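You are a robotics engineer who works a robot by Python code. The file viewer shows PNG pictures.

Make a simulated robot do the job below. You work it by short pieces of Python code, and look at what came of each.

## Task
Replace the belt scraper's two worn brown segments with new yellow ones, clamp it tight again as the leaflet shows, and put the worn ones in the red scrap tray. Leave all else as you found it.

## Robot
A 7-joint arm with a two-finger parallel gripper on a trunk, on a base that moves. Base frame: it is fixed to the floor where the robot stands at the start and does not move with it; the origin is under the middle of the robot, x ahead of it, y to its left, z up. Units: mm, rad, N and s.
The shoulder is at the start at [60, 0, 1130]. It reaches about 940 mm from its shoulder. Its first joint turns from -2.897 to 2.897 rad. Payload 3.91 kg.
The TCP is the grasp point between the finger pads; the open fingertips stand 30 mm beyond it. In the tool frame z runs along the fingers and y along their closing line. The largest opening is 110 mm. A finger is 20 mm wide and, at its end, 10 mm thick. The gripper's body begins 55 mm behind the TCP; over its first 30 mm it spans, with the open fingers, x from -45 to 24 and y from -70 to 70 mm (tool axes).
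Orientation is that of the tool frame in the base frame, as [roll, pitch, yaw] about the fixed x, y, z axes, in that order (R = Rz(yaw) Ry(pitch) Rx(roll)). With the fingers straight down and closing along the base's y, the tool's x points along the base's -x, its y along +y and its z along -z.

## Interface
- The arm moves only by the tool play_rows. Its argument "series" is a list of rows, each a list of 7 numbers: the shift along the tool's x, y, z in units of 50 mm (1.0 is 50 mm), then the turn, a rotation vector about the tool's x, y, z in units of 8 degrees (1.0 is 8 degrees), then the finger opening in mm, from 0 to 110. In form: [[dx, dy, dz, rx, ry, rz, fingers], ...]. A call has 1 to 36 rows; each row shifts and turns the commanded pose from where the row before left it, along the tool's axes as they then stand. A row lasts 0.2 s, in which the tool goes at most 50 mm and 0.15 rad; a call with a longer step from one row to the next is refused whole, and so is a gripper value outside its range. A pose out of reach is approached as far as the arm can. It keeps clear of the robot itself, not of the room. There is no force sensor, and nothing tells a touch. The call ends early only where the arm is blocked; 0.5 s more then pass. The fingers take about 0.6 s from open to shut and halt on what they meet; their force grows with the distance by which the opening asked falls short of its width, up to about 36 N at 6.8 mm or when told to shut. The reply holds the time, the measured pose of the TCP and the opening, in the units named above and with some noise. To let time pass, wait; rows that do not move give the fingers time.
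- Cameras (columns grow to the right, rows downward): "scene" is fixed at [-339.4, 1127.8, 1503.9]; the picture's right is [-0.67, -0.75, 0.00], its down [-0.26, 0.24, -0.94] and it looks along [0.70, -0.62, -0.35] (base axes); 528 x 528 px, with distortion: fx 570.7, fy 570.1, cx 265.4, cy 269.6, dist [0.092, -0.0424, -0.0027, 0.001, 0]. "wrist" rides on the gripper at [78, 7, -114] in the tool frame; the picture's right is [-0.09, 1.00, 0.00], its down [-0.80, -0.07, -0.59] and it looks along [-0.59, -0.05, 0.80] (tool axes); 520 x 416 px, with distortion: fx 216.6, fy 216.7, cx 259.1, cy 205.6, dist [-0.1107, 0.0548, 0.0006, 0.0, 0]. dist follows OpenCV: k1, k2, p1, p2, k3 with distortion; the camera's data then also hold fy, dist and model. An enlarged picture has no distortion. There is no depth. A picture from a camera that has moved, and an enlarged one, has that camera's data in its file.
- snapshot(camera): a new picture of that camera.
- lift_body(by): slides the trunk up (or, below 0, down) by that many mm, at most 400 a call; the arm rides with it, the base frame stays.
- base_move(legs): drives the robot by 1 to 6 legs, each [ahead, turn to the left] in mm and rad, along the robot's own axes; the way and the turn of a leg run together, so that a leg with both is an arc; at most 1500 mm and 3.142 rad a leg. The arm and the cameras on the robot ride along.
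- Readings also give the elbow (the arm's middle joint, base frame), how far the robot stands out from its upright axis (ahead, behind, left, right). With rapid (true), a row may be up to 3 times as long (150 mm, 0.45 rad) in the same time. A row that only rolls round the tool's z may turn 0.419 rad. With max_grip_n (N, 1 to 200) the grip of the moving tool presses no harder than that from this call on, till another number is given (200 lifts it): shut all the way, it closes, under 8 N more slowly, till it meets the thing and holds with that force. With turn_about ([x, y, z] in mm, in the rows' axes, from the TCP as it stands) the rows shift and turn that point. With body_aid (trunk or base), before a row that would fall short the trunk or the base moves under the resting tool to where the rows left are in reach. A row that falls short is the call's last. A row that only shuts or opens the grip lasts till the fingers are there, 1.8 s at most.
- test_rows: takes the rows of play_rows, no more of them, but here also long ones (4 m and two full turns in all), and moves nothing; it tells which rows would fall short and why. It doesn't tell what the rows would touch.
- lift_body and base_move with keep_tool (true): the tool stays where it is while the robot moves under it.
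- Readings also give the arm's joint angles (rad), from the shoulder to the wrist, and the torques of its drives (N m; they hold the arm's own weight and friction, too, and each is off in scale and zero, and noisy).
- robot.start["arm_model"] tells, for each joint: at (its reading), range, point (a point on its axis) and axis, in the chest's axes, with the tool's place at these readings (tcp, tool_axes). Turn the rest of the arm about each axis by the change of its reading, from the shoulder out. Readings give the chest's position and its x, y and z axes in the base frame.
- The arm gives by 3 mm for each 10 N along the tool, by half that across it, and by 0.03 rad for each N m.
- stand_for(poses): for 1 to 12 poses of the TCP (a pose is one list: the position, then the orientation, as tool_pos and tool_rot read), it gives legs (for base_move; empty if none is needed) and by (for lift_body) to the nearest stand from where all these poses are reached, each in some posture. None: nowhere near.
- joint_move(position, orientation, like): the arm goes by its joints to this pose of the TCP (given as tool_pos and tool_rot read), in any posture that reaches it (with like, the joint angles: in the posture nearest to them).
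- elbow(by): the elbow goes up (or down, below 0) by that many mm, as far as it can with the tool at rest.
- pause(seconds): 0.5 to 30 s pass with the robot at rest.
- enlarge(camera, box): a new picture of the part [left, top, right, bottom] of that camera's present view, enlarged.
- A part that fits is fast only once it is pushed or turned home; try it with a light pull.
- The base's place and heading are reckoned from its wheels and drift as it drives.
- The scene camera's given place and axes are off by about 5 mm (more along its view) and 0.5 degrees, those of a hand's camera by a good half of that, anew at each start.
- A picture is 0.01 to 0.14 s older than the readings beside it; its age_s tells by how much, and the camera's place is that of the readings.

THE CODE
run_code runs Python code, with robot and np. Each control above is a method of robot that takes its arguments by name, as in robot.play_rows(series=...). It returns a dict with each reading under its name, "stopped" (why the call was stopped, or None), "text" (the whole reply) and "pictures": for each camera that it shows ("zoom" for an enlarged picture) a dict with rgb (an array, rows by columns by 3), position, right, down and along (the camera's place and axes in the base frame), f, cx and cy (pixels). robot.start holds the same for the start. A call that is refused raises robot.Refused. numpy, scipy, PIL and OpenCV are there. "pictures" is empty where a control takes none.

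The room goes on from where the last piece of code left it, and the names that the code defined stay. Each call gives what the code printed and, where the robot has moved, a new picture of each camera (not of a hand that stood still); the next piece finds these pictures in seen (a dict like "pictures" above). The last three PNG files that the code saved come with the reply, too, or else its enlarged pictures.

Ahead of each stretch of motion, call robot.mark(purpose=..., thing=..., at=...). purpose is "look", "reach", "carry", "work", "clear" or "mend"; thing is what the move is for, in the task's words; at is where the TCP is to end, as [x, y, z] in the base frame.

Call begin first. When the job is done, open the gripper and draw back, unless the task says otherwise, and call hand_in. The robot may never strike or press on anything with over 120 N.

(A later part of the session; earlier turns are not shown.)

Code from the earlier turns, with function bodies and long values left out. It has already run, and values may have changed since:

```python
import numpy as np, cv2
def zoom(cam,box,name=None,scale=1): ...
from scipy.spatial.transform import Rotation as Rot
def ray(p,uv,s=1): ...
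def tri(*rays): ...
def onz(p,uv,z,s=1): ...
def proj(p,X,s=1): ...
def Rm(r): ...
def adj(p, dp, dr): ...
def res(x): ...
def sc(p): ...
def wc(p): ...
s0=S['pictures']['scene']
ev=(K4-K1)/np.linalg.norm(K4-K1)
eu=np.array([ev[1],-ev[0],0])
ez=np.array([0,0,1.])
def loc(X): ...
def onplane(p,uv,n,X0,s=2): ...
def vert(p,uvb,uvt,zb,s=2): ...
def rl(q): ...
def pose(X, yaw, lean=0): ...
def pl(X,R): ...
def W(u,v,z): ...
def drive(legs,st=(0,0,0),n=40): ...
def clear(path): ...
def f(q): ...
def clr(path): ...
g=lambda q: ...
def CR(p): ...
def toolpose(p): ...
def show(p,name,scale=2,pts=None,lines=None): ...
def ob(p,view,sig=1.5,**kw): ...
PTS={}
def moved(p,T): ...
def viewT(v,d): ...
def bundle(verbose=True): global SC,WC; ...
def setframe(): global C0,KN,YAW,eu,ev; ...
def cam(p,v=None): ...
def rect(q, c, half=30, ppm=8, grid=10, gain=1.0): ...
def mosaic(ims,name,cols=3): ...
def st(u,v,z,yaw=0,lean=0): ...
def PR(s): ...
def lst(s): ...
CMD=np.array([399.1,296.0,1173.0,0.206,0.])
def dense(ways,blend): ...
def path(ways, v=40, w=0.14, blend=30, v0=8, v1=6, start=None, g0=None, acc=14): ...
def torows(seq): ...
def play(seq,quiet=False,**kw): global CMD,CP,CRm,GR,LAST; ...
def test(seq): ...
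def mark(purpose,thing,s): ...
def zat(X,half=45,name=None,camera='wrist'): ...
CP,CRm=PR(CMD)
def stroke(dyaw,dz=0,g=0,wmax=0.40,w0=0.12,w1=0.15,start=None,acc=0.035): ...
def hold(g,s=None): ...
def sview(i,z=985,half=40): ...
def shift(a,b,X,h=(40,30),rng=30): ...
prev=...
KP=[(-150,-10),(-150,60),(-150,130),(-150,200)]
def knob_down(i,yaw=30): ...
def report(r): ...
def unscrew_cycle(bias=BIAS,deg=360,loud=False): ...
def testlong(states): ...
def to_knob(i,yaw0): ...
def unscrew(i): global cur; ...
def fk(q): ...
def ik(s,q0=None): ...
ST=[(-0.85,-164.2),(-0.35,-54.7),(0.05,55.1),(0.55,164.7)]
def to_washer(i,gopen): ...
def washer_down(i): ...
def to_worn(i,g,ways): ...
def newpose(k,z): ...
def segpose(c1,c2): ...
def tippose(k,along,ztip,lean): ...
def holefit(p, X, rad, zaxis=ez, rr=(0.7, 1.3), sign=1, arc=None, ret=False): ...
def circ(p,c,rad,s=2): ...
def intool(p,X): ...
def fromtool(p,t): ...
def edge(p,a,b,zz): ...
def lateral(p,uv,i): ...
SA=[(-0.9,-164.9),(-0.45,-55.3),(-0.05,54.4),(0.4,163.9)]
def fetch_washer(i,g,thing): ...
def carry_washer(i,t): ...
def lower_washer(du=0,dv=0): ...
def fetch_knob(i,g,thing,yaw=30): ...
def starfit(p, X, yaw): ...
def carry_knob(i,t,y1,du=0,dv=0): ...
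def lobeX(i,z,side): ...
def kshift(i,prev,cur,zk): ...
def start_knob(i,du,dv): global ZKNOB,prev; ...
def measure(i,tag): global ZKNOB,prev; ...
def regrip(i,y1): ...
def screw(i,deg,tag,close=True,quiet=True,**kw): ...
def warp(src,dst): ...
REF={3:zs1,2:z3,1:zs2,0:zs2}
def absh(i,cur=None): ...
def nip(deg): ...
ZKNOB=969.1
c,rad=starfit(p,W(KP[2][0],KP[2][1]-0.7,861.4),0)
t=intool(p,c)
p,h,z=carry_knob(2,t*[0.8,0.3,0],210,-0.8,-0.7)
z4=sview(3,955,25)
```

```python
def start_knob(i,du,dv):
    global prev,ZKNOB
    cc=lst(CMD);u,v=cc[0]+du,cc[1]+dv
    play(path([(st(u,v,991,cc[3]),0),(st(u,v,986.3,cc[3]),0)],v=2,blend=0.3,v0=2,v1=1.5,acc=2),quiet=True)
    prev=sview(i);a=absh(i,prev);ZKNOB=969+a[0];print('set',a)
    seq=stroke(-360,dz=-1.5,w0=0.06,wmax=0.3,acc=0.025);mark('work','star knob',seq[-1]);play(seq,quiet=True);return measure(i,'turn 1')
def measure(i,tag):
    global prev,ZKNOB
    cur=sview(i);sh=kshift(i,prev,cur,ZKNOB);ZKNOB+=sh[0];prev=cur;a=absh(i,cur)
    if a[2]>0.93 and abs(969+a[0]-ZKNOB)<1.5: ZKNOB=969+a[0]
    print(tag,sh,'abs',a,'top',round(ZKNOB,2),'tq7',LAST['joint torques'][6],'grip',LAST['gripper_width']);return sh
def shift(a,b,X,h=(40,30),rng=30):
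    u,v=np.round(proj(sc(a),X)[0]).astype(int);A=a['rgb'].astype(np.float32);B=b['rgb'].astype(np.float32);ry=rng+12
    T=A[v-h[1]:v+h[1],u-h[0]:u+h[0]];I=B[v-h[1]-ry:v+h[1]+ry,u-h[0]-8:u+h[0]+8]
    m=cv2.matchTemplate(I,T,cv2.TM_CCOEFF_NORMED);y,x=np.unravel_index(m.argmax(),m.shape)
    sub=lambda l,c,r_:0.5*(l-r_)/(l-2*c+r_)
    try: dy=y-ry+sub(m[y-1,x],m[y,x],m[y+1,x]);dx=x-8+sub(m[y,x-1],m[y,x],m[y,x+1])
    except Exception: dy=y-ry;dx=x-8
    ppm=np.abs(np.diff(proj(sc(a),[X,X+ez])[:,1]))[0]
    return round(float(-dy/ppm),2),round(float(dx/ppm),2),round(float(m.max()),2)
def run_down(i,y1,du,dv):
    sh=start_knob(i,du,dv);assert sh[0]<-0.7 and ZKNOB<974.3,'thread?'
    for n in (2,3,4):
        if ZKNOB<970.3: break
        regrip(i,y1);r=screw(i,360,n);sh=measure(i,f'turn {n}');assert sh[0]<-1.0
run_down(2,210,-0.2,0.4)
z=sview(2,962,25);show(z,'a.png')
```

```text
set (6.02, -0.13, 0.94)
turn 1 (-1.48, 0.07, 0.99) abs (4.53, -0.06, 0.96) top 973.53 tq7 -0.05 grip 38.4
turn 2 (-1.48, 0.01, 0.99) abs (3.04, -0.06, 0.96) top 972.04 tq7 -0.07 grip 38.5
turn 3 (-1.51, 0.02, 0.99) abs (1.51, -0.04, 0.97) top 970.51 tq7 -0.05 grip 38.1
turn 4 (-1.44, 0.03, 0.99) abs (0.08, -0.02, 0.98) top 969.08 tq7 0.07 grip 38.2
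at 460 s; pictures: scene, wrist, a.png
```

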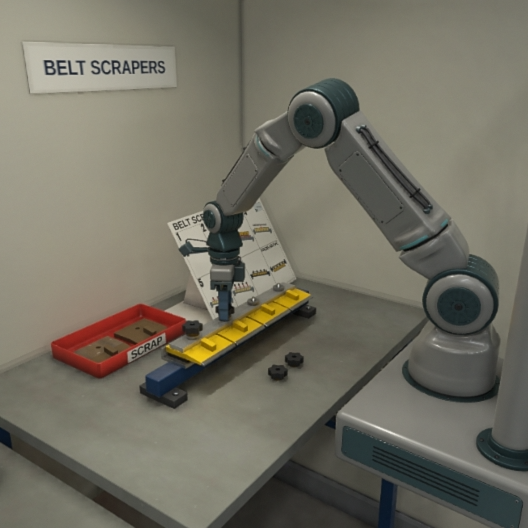

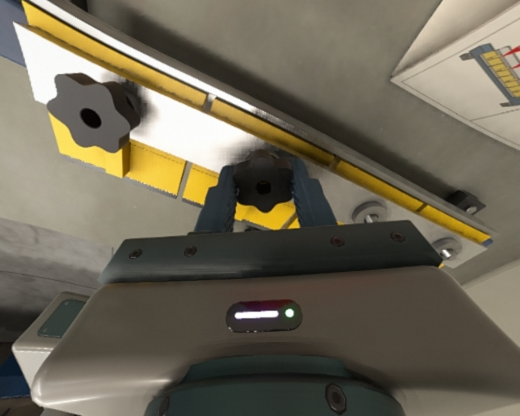

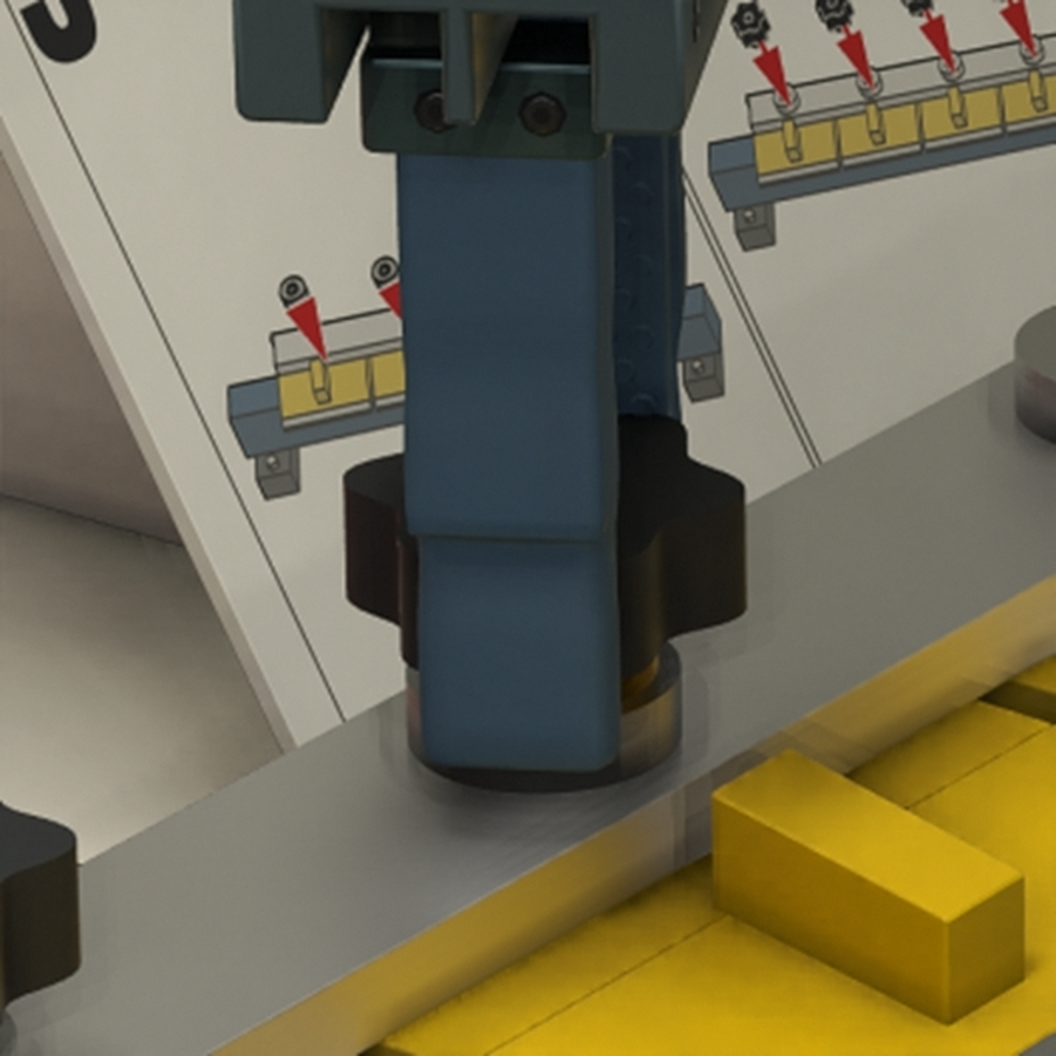

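```python
def tighten(i,y):
    regrip(i,y);r=screw(i,85,'t',wmax=0.22,w0=0.1,w1=0.08,acc=0.03);print('tq7',r['joint torques'][6],r['gripper_width'])
    for k in range(8):
        if r['joint torques'][6]>0.7 and r['gripper_width']>39.2: break
        r=nip(12)
    return r
r=tighten(2,30);assert r['joint torques'][6]>0.7
p,c,rad=fetch_knob(1,54,'star knob',30)
c,rad=starfit(p,W(KP[1][0],KP[1][1]-0.7,861.4),0);t=intool(p,c);print(t)
p,h,z=carry_knob(1,t*[0.8,0.3,0],150,-0.6,-0.3)
z4=sview(2,955,25);show(z4,'c.png')
```

```text
tq7 0.41 38.3
yaw -67.0 tq7 0.46 lag 22 grip 38.3 q7 1.178
yaw -79.0 tq7 0.53 lag 14 grip 38.3 q7 1.354
yaw -91.0 tq7 0.6 lag 24 grip 38.3 q7 1.541
yaw -103.0 tq7 0.66 lag 25 grip 38.3 q7 1.709
yaw -115.0 tq7 0.78 lag 23 grip 40.5 q7 1.88
knob [-149.1    58.86  861.4 ] 5.5 0.128 tool [-0.19  0.3  40.73]
[ 0.03 -0.1  40.73]
in hand [-1.2  -0.11 12.81] 5.5 38.5
t=480.4 cmd [  0.09 -55.6  992.5  150.     0.  ] err [-0.65 -1.42 -3.  ] [-0.38  2.53 -1.08] | cam [ 0.15 -1.46 -4.04] [-3.13  3.06 -1.2 ]
   grip 38.5 q [0.801, 0.815, 0.874, 1.74, -0.752, 0.96, -2.255] tq [0.27, -20.19, 6.4, -5.04, 0.0, -0.18, -0.04] trunk 35.0 
knob [ -0.79 -56.4  975.65] stud (-0.45, -55.3)
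at 480 s; pictures: scene, wrist, a.png, b.png, c.png
```

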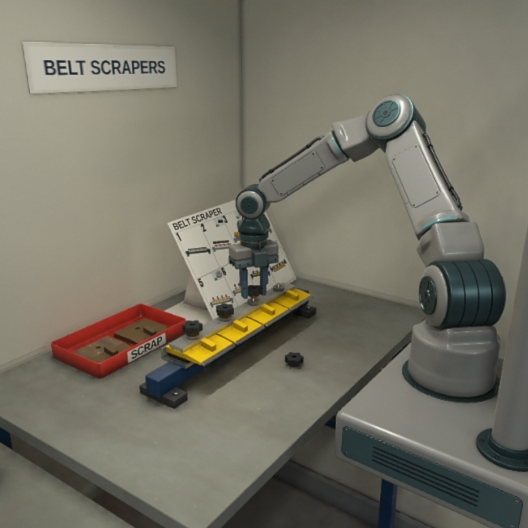

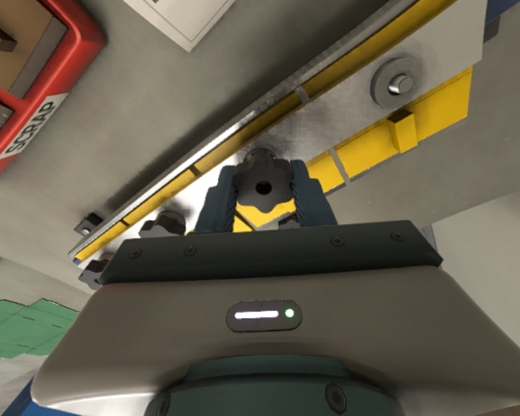

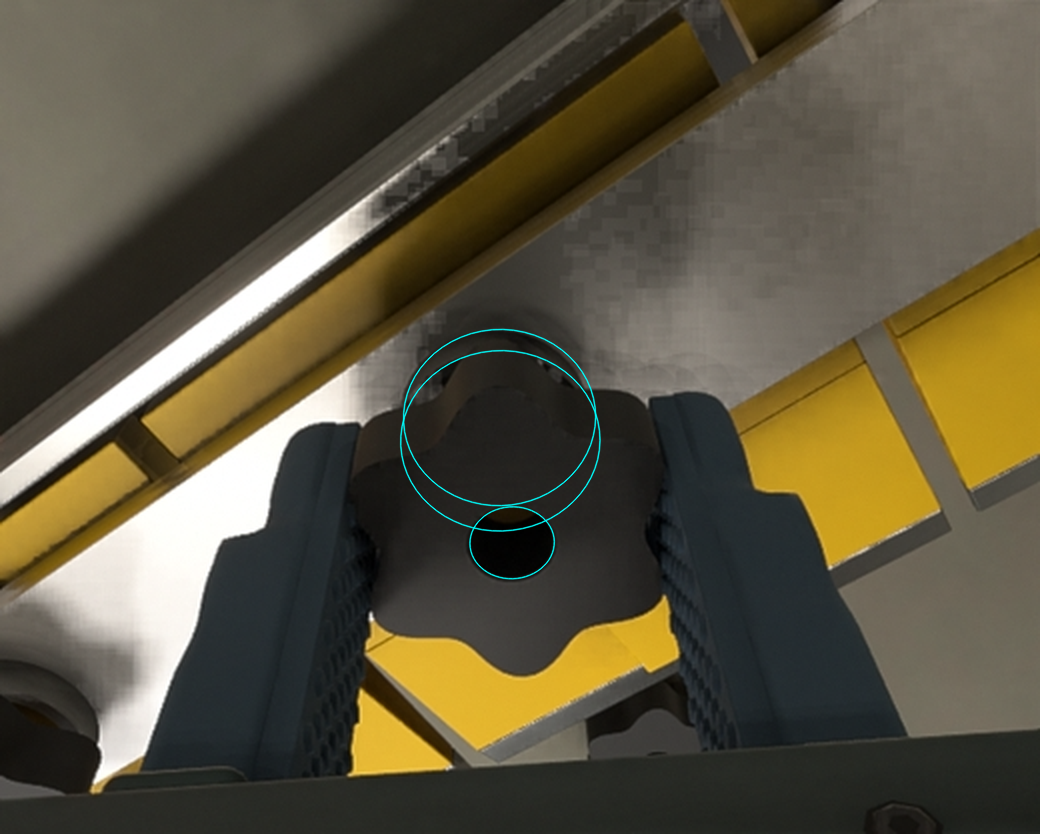

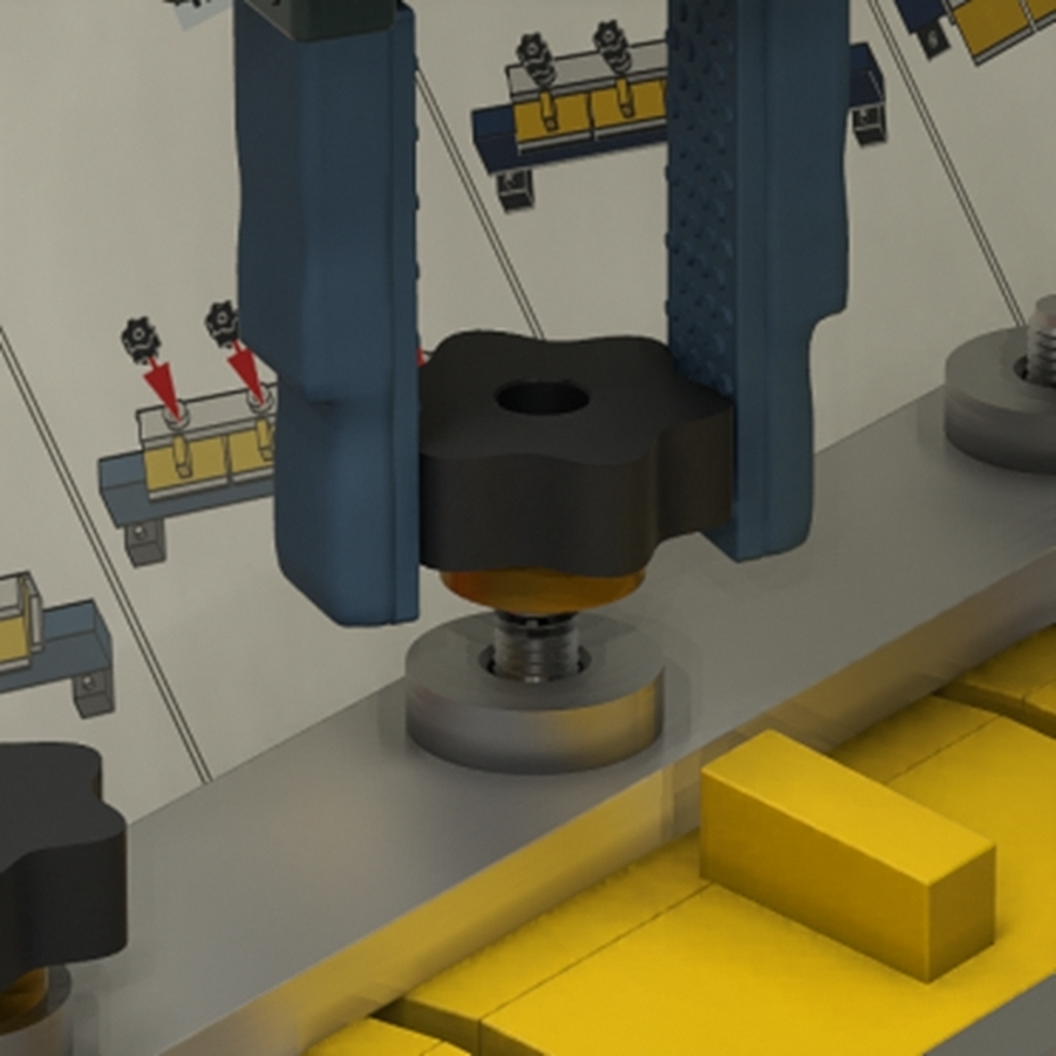

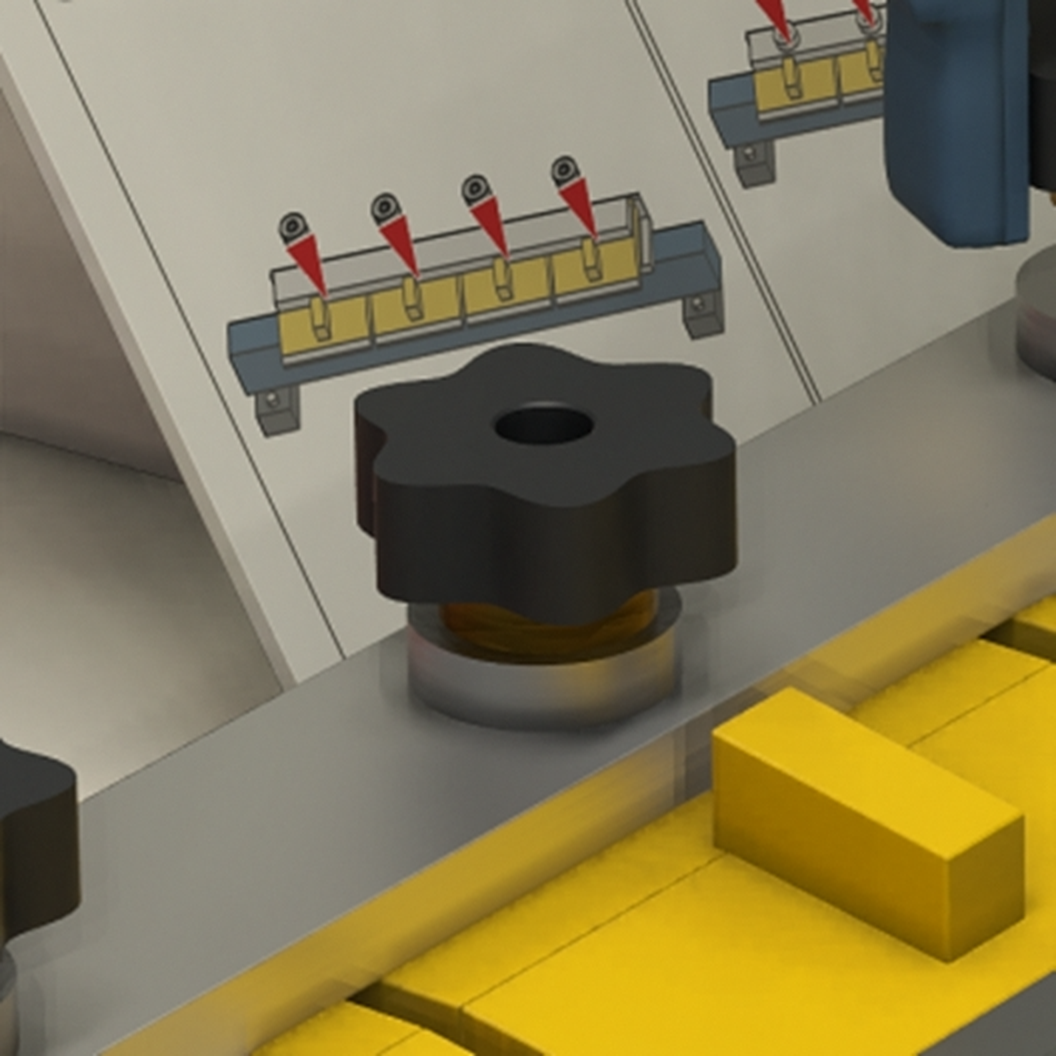

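```python
a,n=lateral(z,(541,398),1);b,_=lateral(z,(537.5,660),1);print(a-b,n)
o,d=ray(sc(z),(541,398),2);X=W(*SA[1],0);tt=((X-o)[:2]@d[:2])/(d[:2]@d[:2]);print('top z',(o+tt*d)[2])
pw=zoom('wrist',[345,35,445,135]);show(pw,'a.png',pts=proj(cam(pw),W(*SA[0],955.5),2))
pk=zoom('wrist',[215,125,310,200]);show(pk,'b.png')
```

```text
0.3710261792886703 [-0.81 -0.59]
top z 979.6123894160113
at 480 s; pictures: a.png, b.png
```

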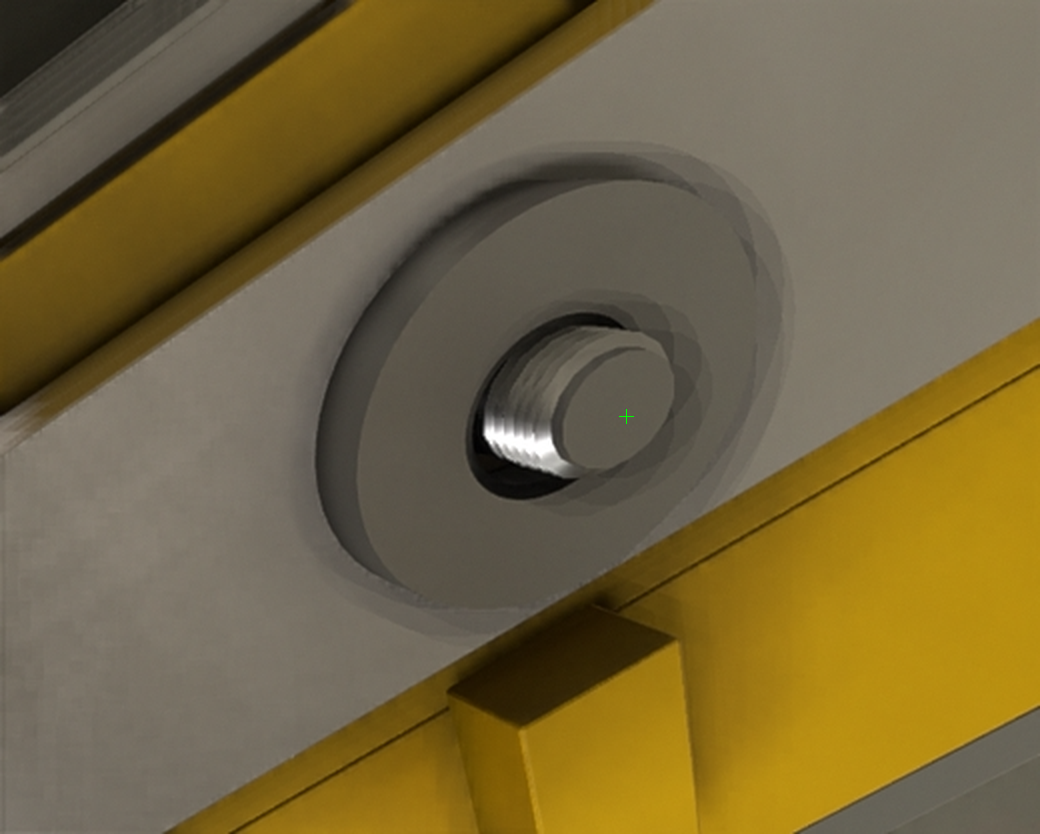

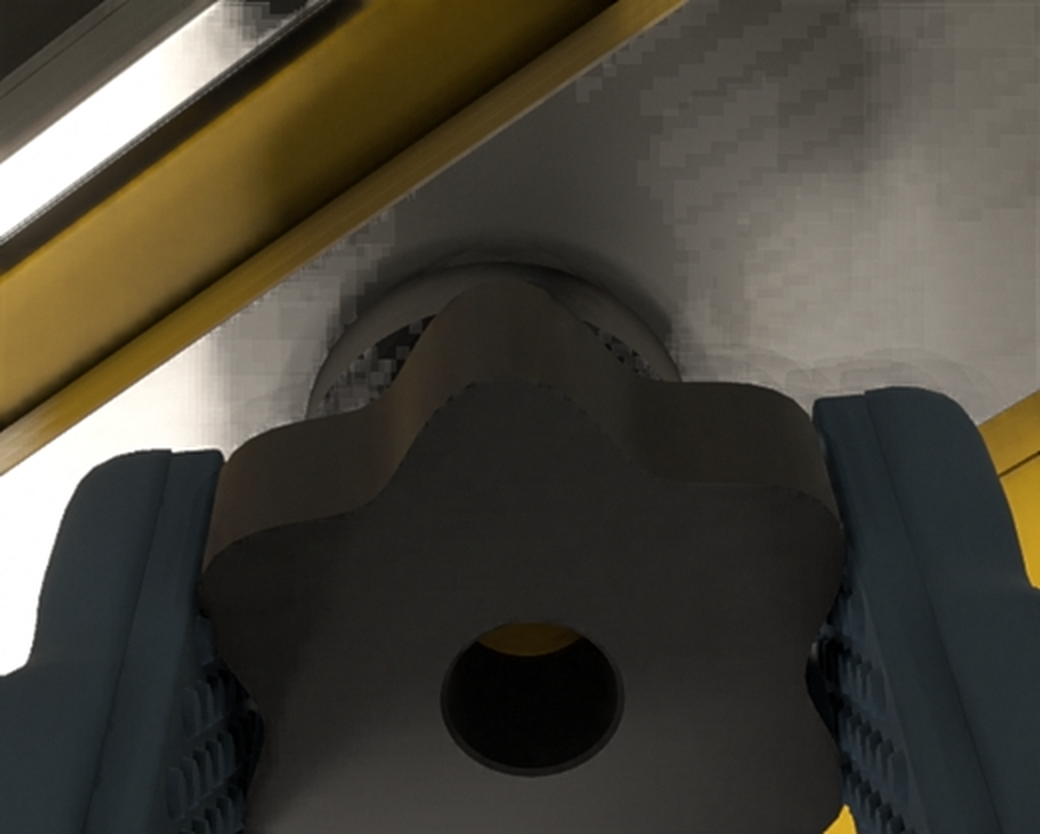

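```python
run_down(1,150,0.35,0.65)
z=sview(1,962,25);show(z,'a.png')
```

```text
set (5.96, -0.46, 0.83)
turn 1 (-1.31, 0.31, 0.96) abs (4.48, -0.91, 0.87) top 973.65 tq7 -0.05 grip 38.4
turn 2 (-1.47, 0.32, 0.95) abs (2.98, -0.59, 0.89) top 972.18 tq7 -0.06 grip 38.4
turn 3 (-1.42, 0.3, 0.97) abs (1.53, -0.22, 0.92) top 970.76 tq7 -0.01 grip 38.3
turn 4 (-1.45, 0.16, 0.98) abs (0.08, -0.04, 0.93) top 969.31 tq7 0.0 grip 38.2
at 516 s; pictures: scene, wrist, a.png
```

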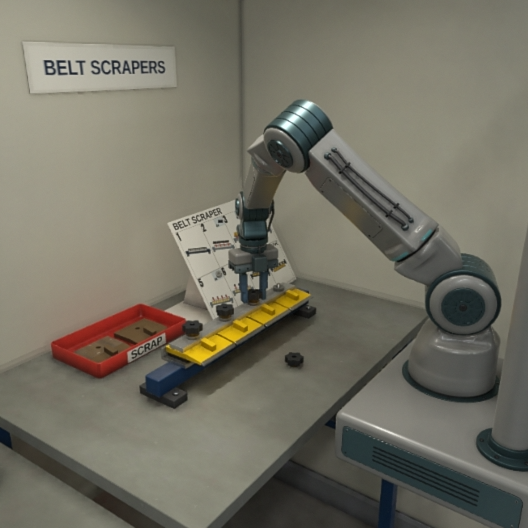

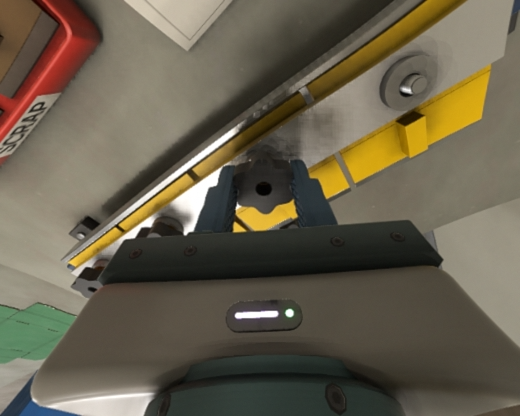

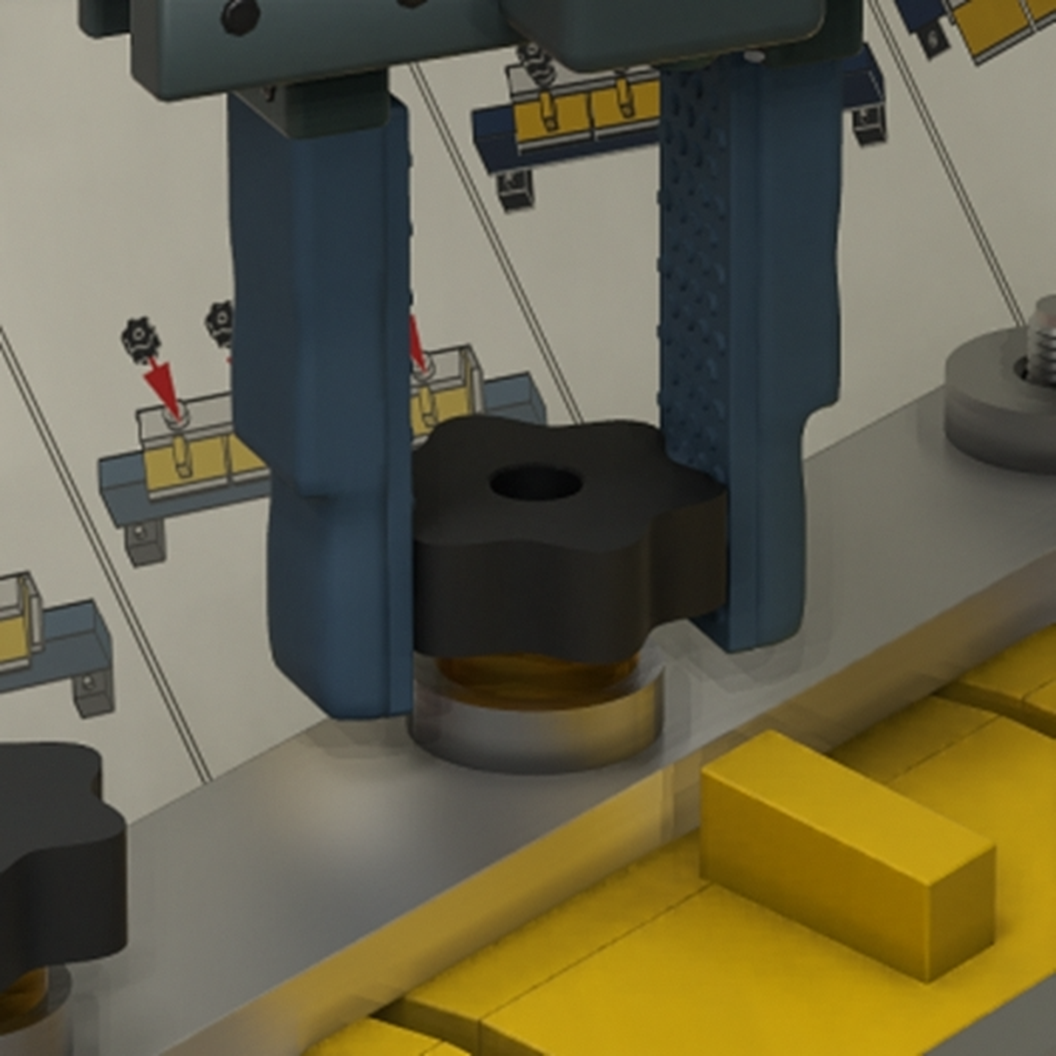

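```python
ZKNOB=969.1
r=tighten(1,30);assert r['joint torques'][6]>0.7
p,c,rad=fetch_knob(0,54,'star knob',30)
c,rad=starfit(p,W(KP[0][0]+0.5,KP[0][1]-0.7,861.4),0);t=intool(p,c);print(t)
p,h,z=carry_knob(0,t*[0.6,0.3,0],150,-0.3,0.2)
pk=zoom('wrist',[215,125,310,200]);show(pk,'c.png')
```

```text
tq7 0.23 38.3
yaw -67.0 tq7 0.46 lag 17 grip 38.3 q7 0.787
yaw -79.0 tq7 0.19 lag 13 grip 38.3 q7 0.963
yaw -91.0 tq7 0.52 lag 23 grip 38.3 q7 1.127
yaw -103.0 tq7 0.56 lag 23 grip 38.3 q7 1.3
yaw -115.0 tq7 0.88 lag 34 grip 38.4 q7 1.464
yaw -127.0 tq7 0.75 lag 28 grip 41.0 q7 1.642
knob [-148.52   -9.85  861.4 ] 5.77 0.044 tool [-1.23  0.35 39.42]
[-1.44  0.29 39.42]
in hand [-2.32 -0.18 12.8 ] 5.5 38.4
t=538.5 cmd [  -0.11 -164.6   992.5   150.      0.  ] err [ 1.51 -1.52 -4.1 ] [-2.75  0.43 -0.08] | cam [ 0.65 -0.29 -3.6 ] [-1.48  1.   -1.82]
   grip 38.4 q [0.801, 0.784, 0.616, 1.606, -0.538, 0.929, -2.625] tq [0.49, -21.79, 5.12, -5.8, 0.03, -0.19, -0.05] trunk 35.0 
knob [  -1.39 -163.59  976.1 ] stud (-0.9, -164.9)
at 538 s; pictures: scene, wrist, a.png, b.png, c.png
```

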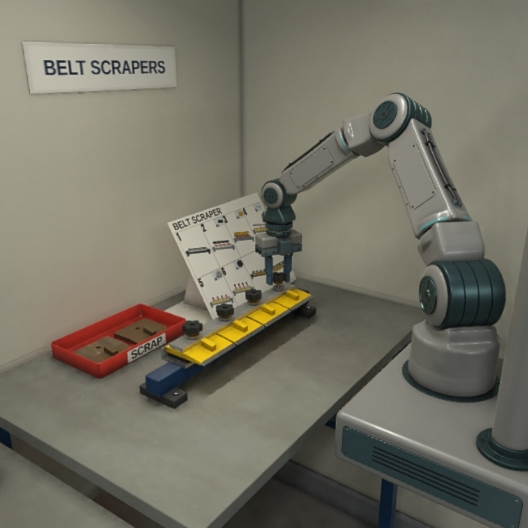

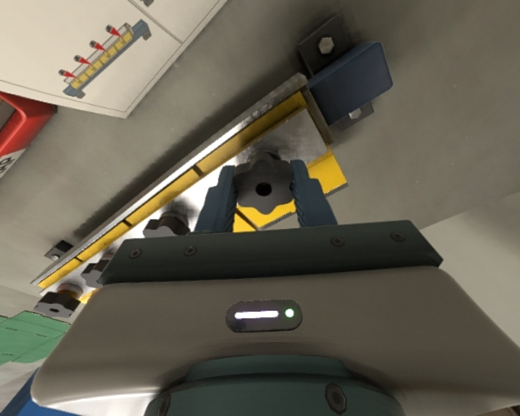

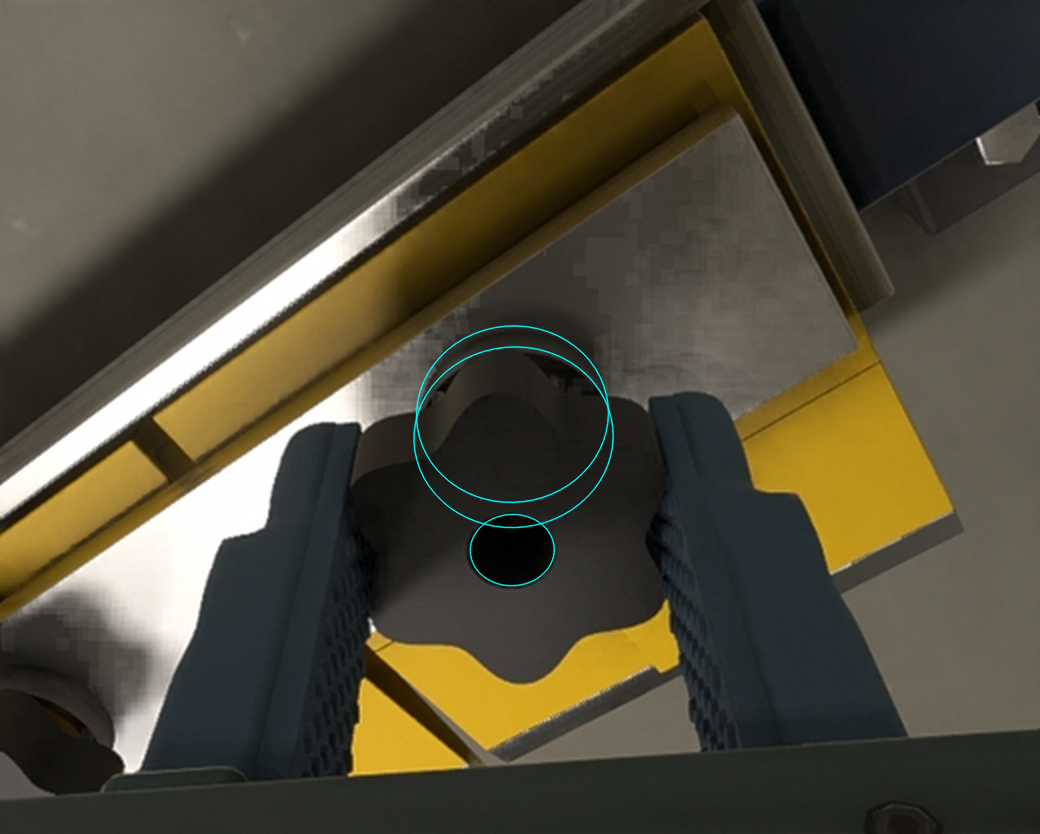

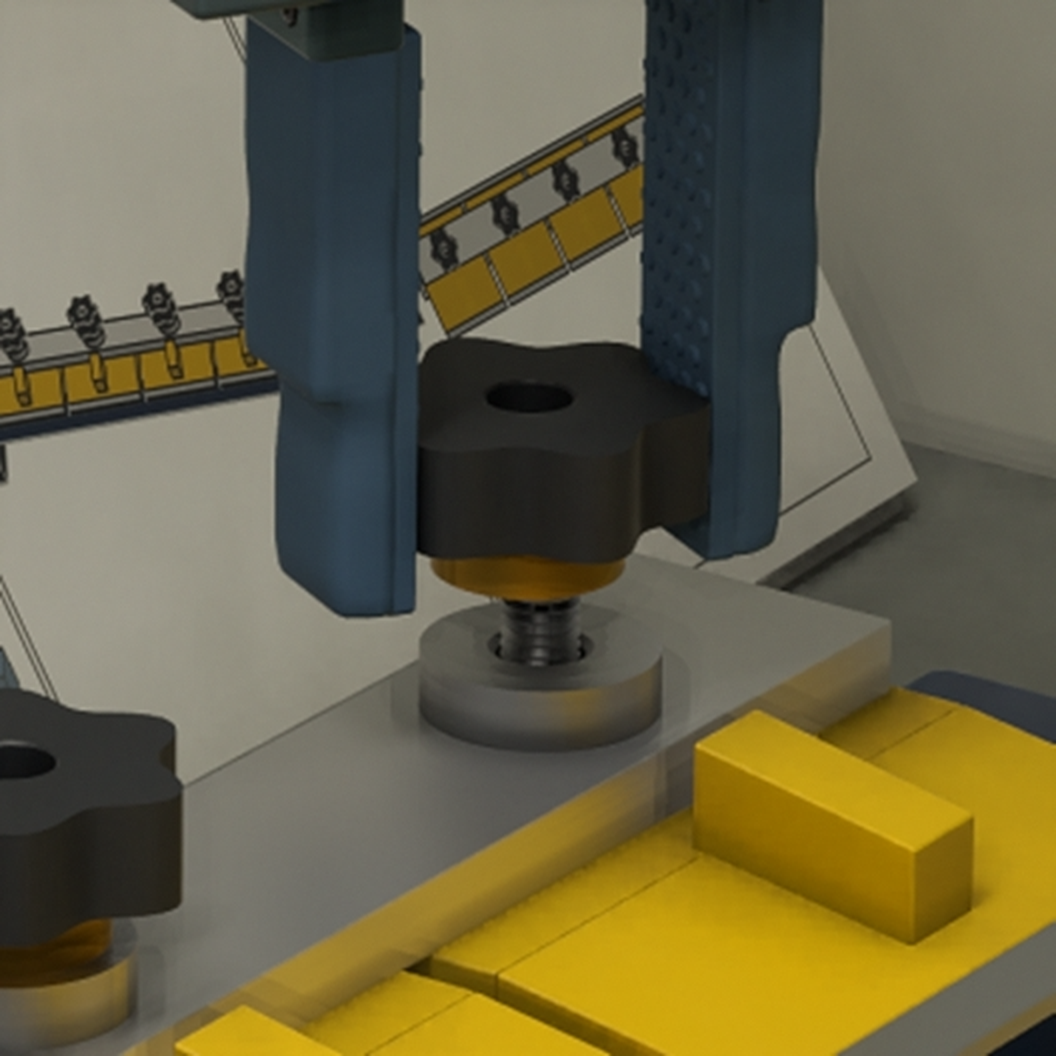

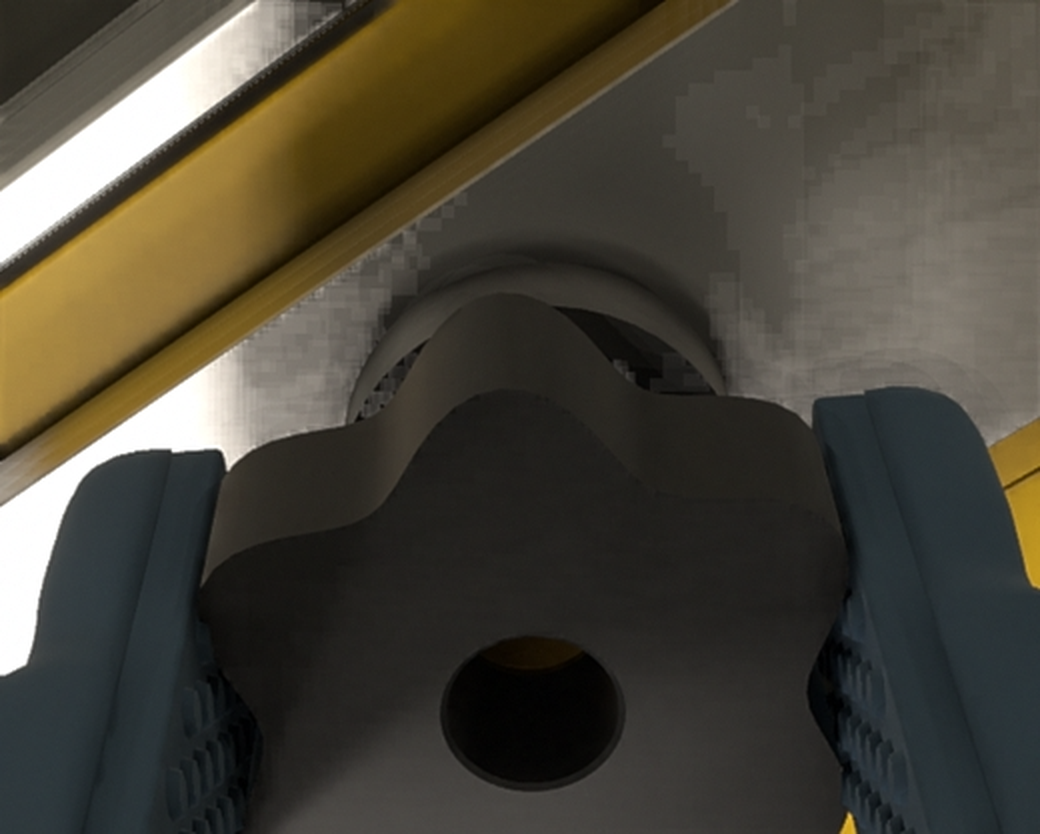

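```python
a,n=lateral(z,(530,397),0);b,_=lateral(z,(540.5,640),0);print(a-b,n)
def regrip(i,y1):
    cc=lst(CMD);u,v=ST[i];tgt=st(u-0.5,v-0.4,ZKNOB+12.4+2.5,y1);s0_=CMD.copy()
    seq=stroke(y1-cc[3],g=53,wmax=0.41,w0=0.2,w1=0.08,acc=0.06)
    for s in seq: s[:3]=s0_[:3]+(tgt[:3]-s0_[:3])*(s[3]-s0_[3])/(tgt[3]-s0_[3])
    play(hold(53)+seq,quiet=True)
run_down(0,150,-1.3,-0.65)
report(LAST)
z=sview(0,962,25);show(z,'a.png')
```

```text
-1.7999008577671178 [-0.83 -0.55]
set (5.98, -0.01, 0.97)
turn 1 (-1.47, 0.05, 0.99) abs (4.52, 0.03, 0.97) top 973.52 tq7 -0.05 grip 38.4
turn 2 (-1.49, 0.02, 0.99) abs (3.01, -0.01, 0.97) top 972.01 tq7 -0.08 grip 38.4
turn 3 (-1.49, -0.27, 0.98) abs (1.52, 0.07, 0.97) top 970.52 tq7 0.0 grip 38.2
turn 4 (-1.49, 0.09, 0.99) abs (0.04, -0.04, 0.98) top 969.04 tq7 -0.01 grip 38.3
t=573.8 cmd [  -1.35 -164.6   983.92 -210.      0.  ] err [-0.29 -2.27 -5.52] [-2.38 -0.93 -1.08] | cam [-0.51 -1.02 -4.82] [-2.35  3.25 -3.36]
   grip 38.3 q [-0.161, 0.887, -0.841, 1.616, 0.757, 0.993, 2.719] tq [0.28, -21.34, -5.44, -5.72, 0.25, -0.19, -0.01] trunk 35.0
at 574 s; pictures: scene, wrist, a.png
```

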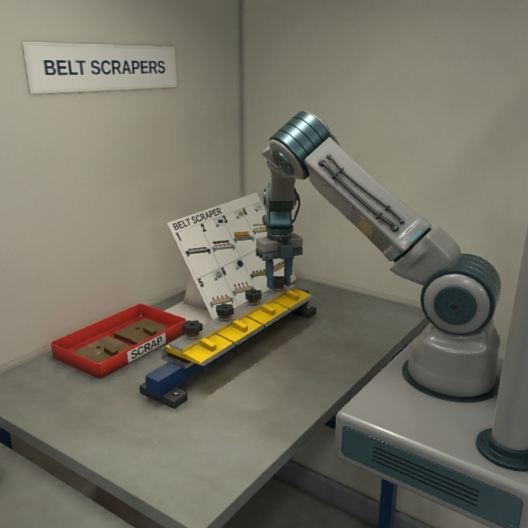

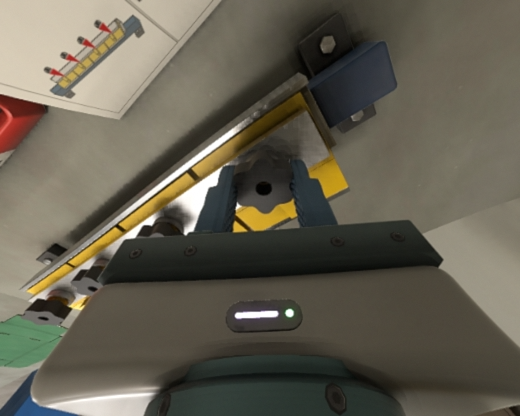

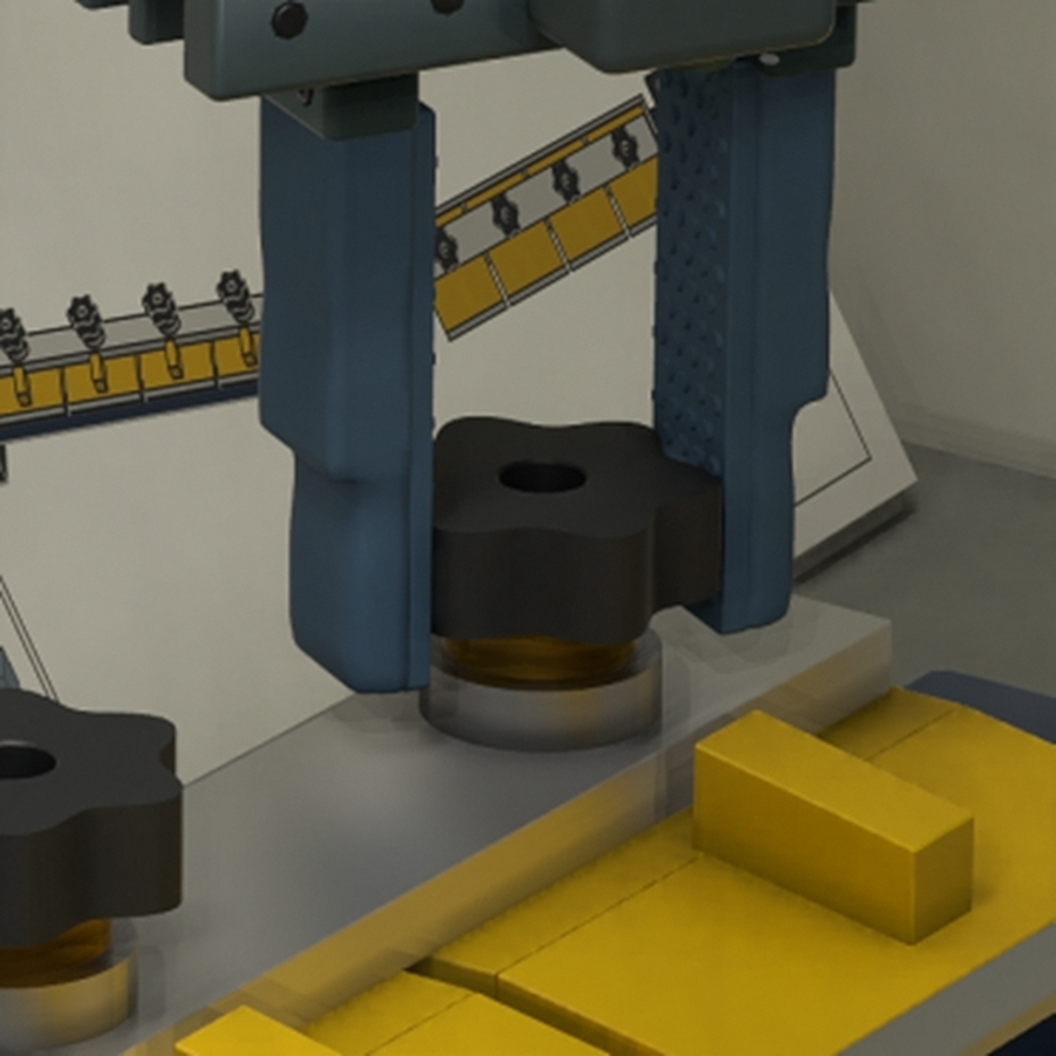

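```python
ZKNOB=970.5
r=tighten(0,30)
def knobtop(i,p=None):
    p=p or sview(i,962,25);q=sc(p);g=cv2.GaussianBlur(np.sqrt(p['rgb'].astype(np.float32).mean(2)),(0,0),0.8)
    G=np.hypot(cv2.Sobel(g,cv2.CV_32F,1,0),cv2.Sobel(g,cv2.CV_32F,0,1))
    t=np.linspace(0,2*np.pi,120,endpoint=False);ring=np.cos(t)[:,None]*eu+np.sin(t)[:,None]*ev;best=(-1,);e=np.array(s0['right'])
    for dz in np.arange(-1.5,1.51,0.03):
        for dx in np.arange(-0.6,0.61,0.1):
            uv=proj(q,np.r_[PTS['K%d'%(i+1)][:2],969+dz]+dx*e+5.3*ring).astype(np.float32);s=cv2.remap(G,uv[None,:,0],uv[None,:,1],cv2.INTER_LINEAR).mean()
            if s>best[0]:best=(s,round(dz,2),round(dx,1))
    return best[1:]
ims=[]
for i in(3,2,1):
    p=sview(i,962,25);ref=warp(REF[i],p);print(i,knobtop(i,p),knobtop(i,ref));ims+=[ref['rgb'][130:420,130:420],p['rgb'][130:420,130:420]]
mosaic(ims,'a.png',2)
```

```text
tq7 0.25 38.2
yaw -67.0 tq7 0.29 lag 17 grip 38.2 q7 0.559
yaw -79.0 tq7 0.36 lag 14 grip 38.2 q7 0.738
yaw -91.0 tq7 0.29 lag 17 grip 38.2 q7 0.911
yaw -103.0 tq7 0.45 lag 22 grip 38.2 q7 1.084
yaw -115.0 tq7 0.55 lag 21 grip 38.3 q7 1.26
yaw -127.0 tq7 0.6 lag 26 grip 38.3 q7 1.433
yaw -139.0 tq7 0.66 lag 27 grip 38.3 q7 1.611
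yaw -151.0 tq7 0.85 lag 28 grip 41.0 q7 1.796
3 (np.float64(-0.48), np.float64(-0.0)) (np.float64(-0.09), np.float64(-0.1))
2 (np.float64(-0.45), np.float64(-0.1)) (np.float64(-0.06), np.float64(-0.1))
1 (np.float64(-0.6), np.float64(-0.2)) (np.float64(-0.18), np.float64(-0.2))
at 588 s; pictures: scene, wrist, a.png
```

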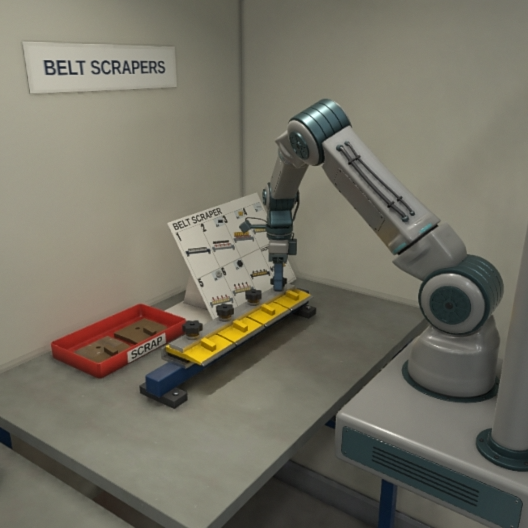

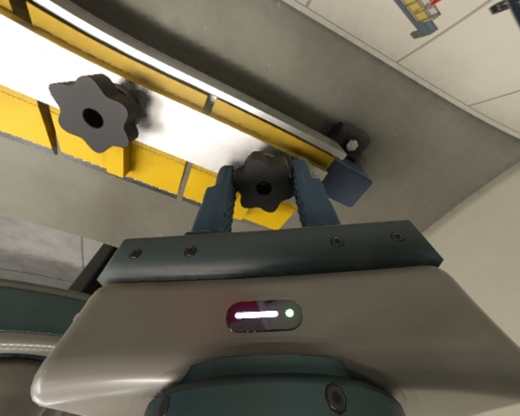

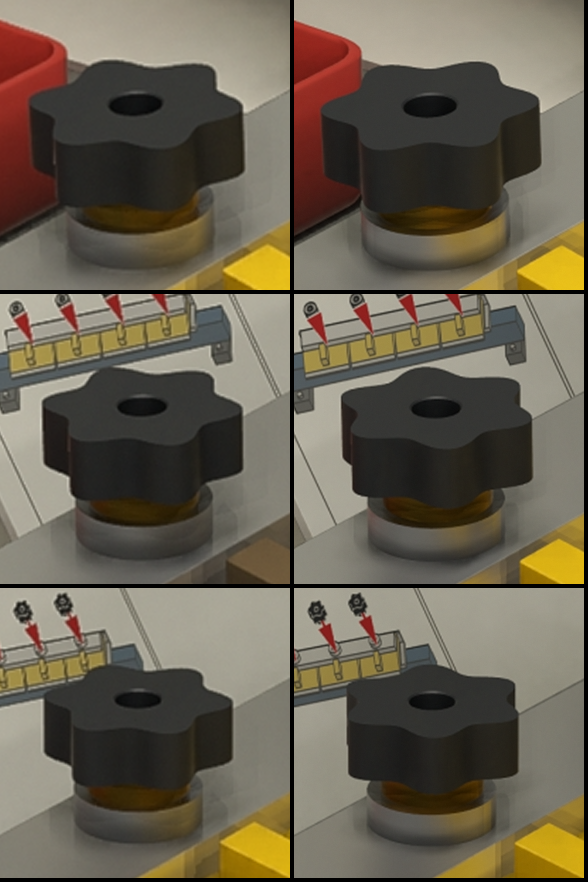

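```python
c=lst(CMD);tgt=st(-170,-130,1130,-60);mark('clear','star knob',tgt)
play(hold(56),quiet=True)
r=play(path([(st(c[0],c[1],1050,c[3]),60),(tgt,110)],v=40,blend=25,v0=10,v1=8))
z=zoom('scene',[140,245,330,415]);show(z,'a.png');z=zoom('scene',[30,260,210,440]);show(z,'b.png')
p=sview(0,962,25);print(knobtop(0,p),knobtop(0,warp(REF[0],p)))
z=zoom('scene',[240,265,330,355]);show(z,'c.png')
```

```text
t=592.0 cmd [-170. -130. 1130.  -60.    0.] err [-1.04 -2.59 -5.5 ] [ 0.07  1.88 -1.07] | cam [ 0.17 -0.57 -5.41] [-1.   -0.61 -0.08]
   grip 109.0 q [0.03, 0.134, -0.485, 2.073, 0.077, 0.951, 0.475] tq [0.3, -10.94, 0.37, -6.66, 0.06, -0.01, -0.14] trunk 35.0 
(np.float64(-0.63), np.float64(-0.2)) (np.float64(-0.12), np.float64(-0.3))
at 592 s; pictures: scene, wrist, a.png, b.png, c.png
```

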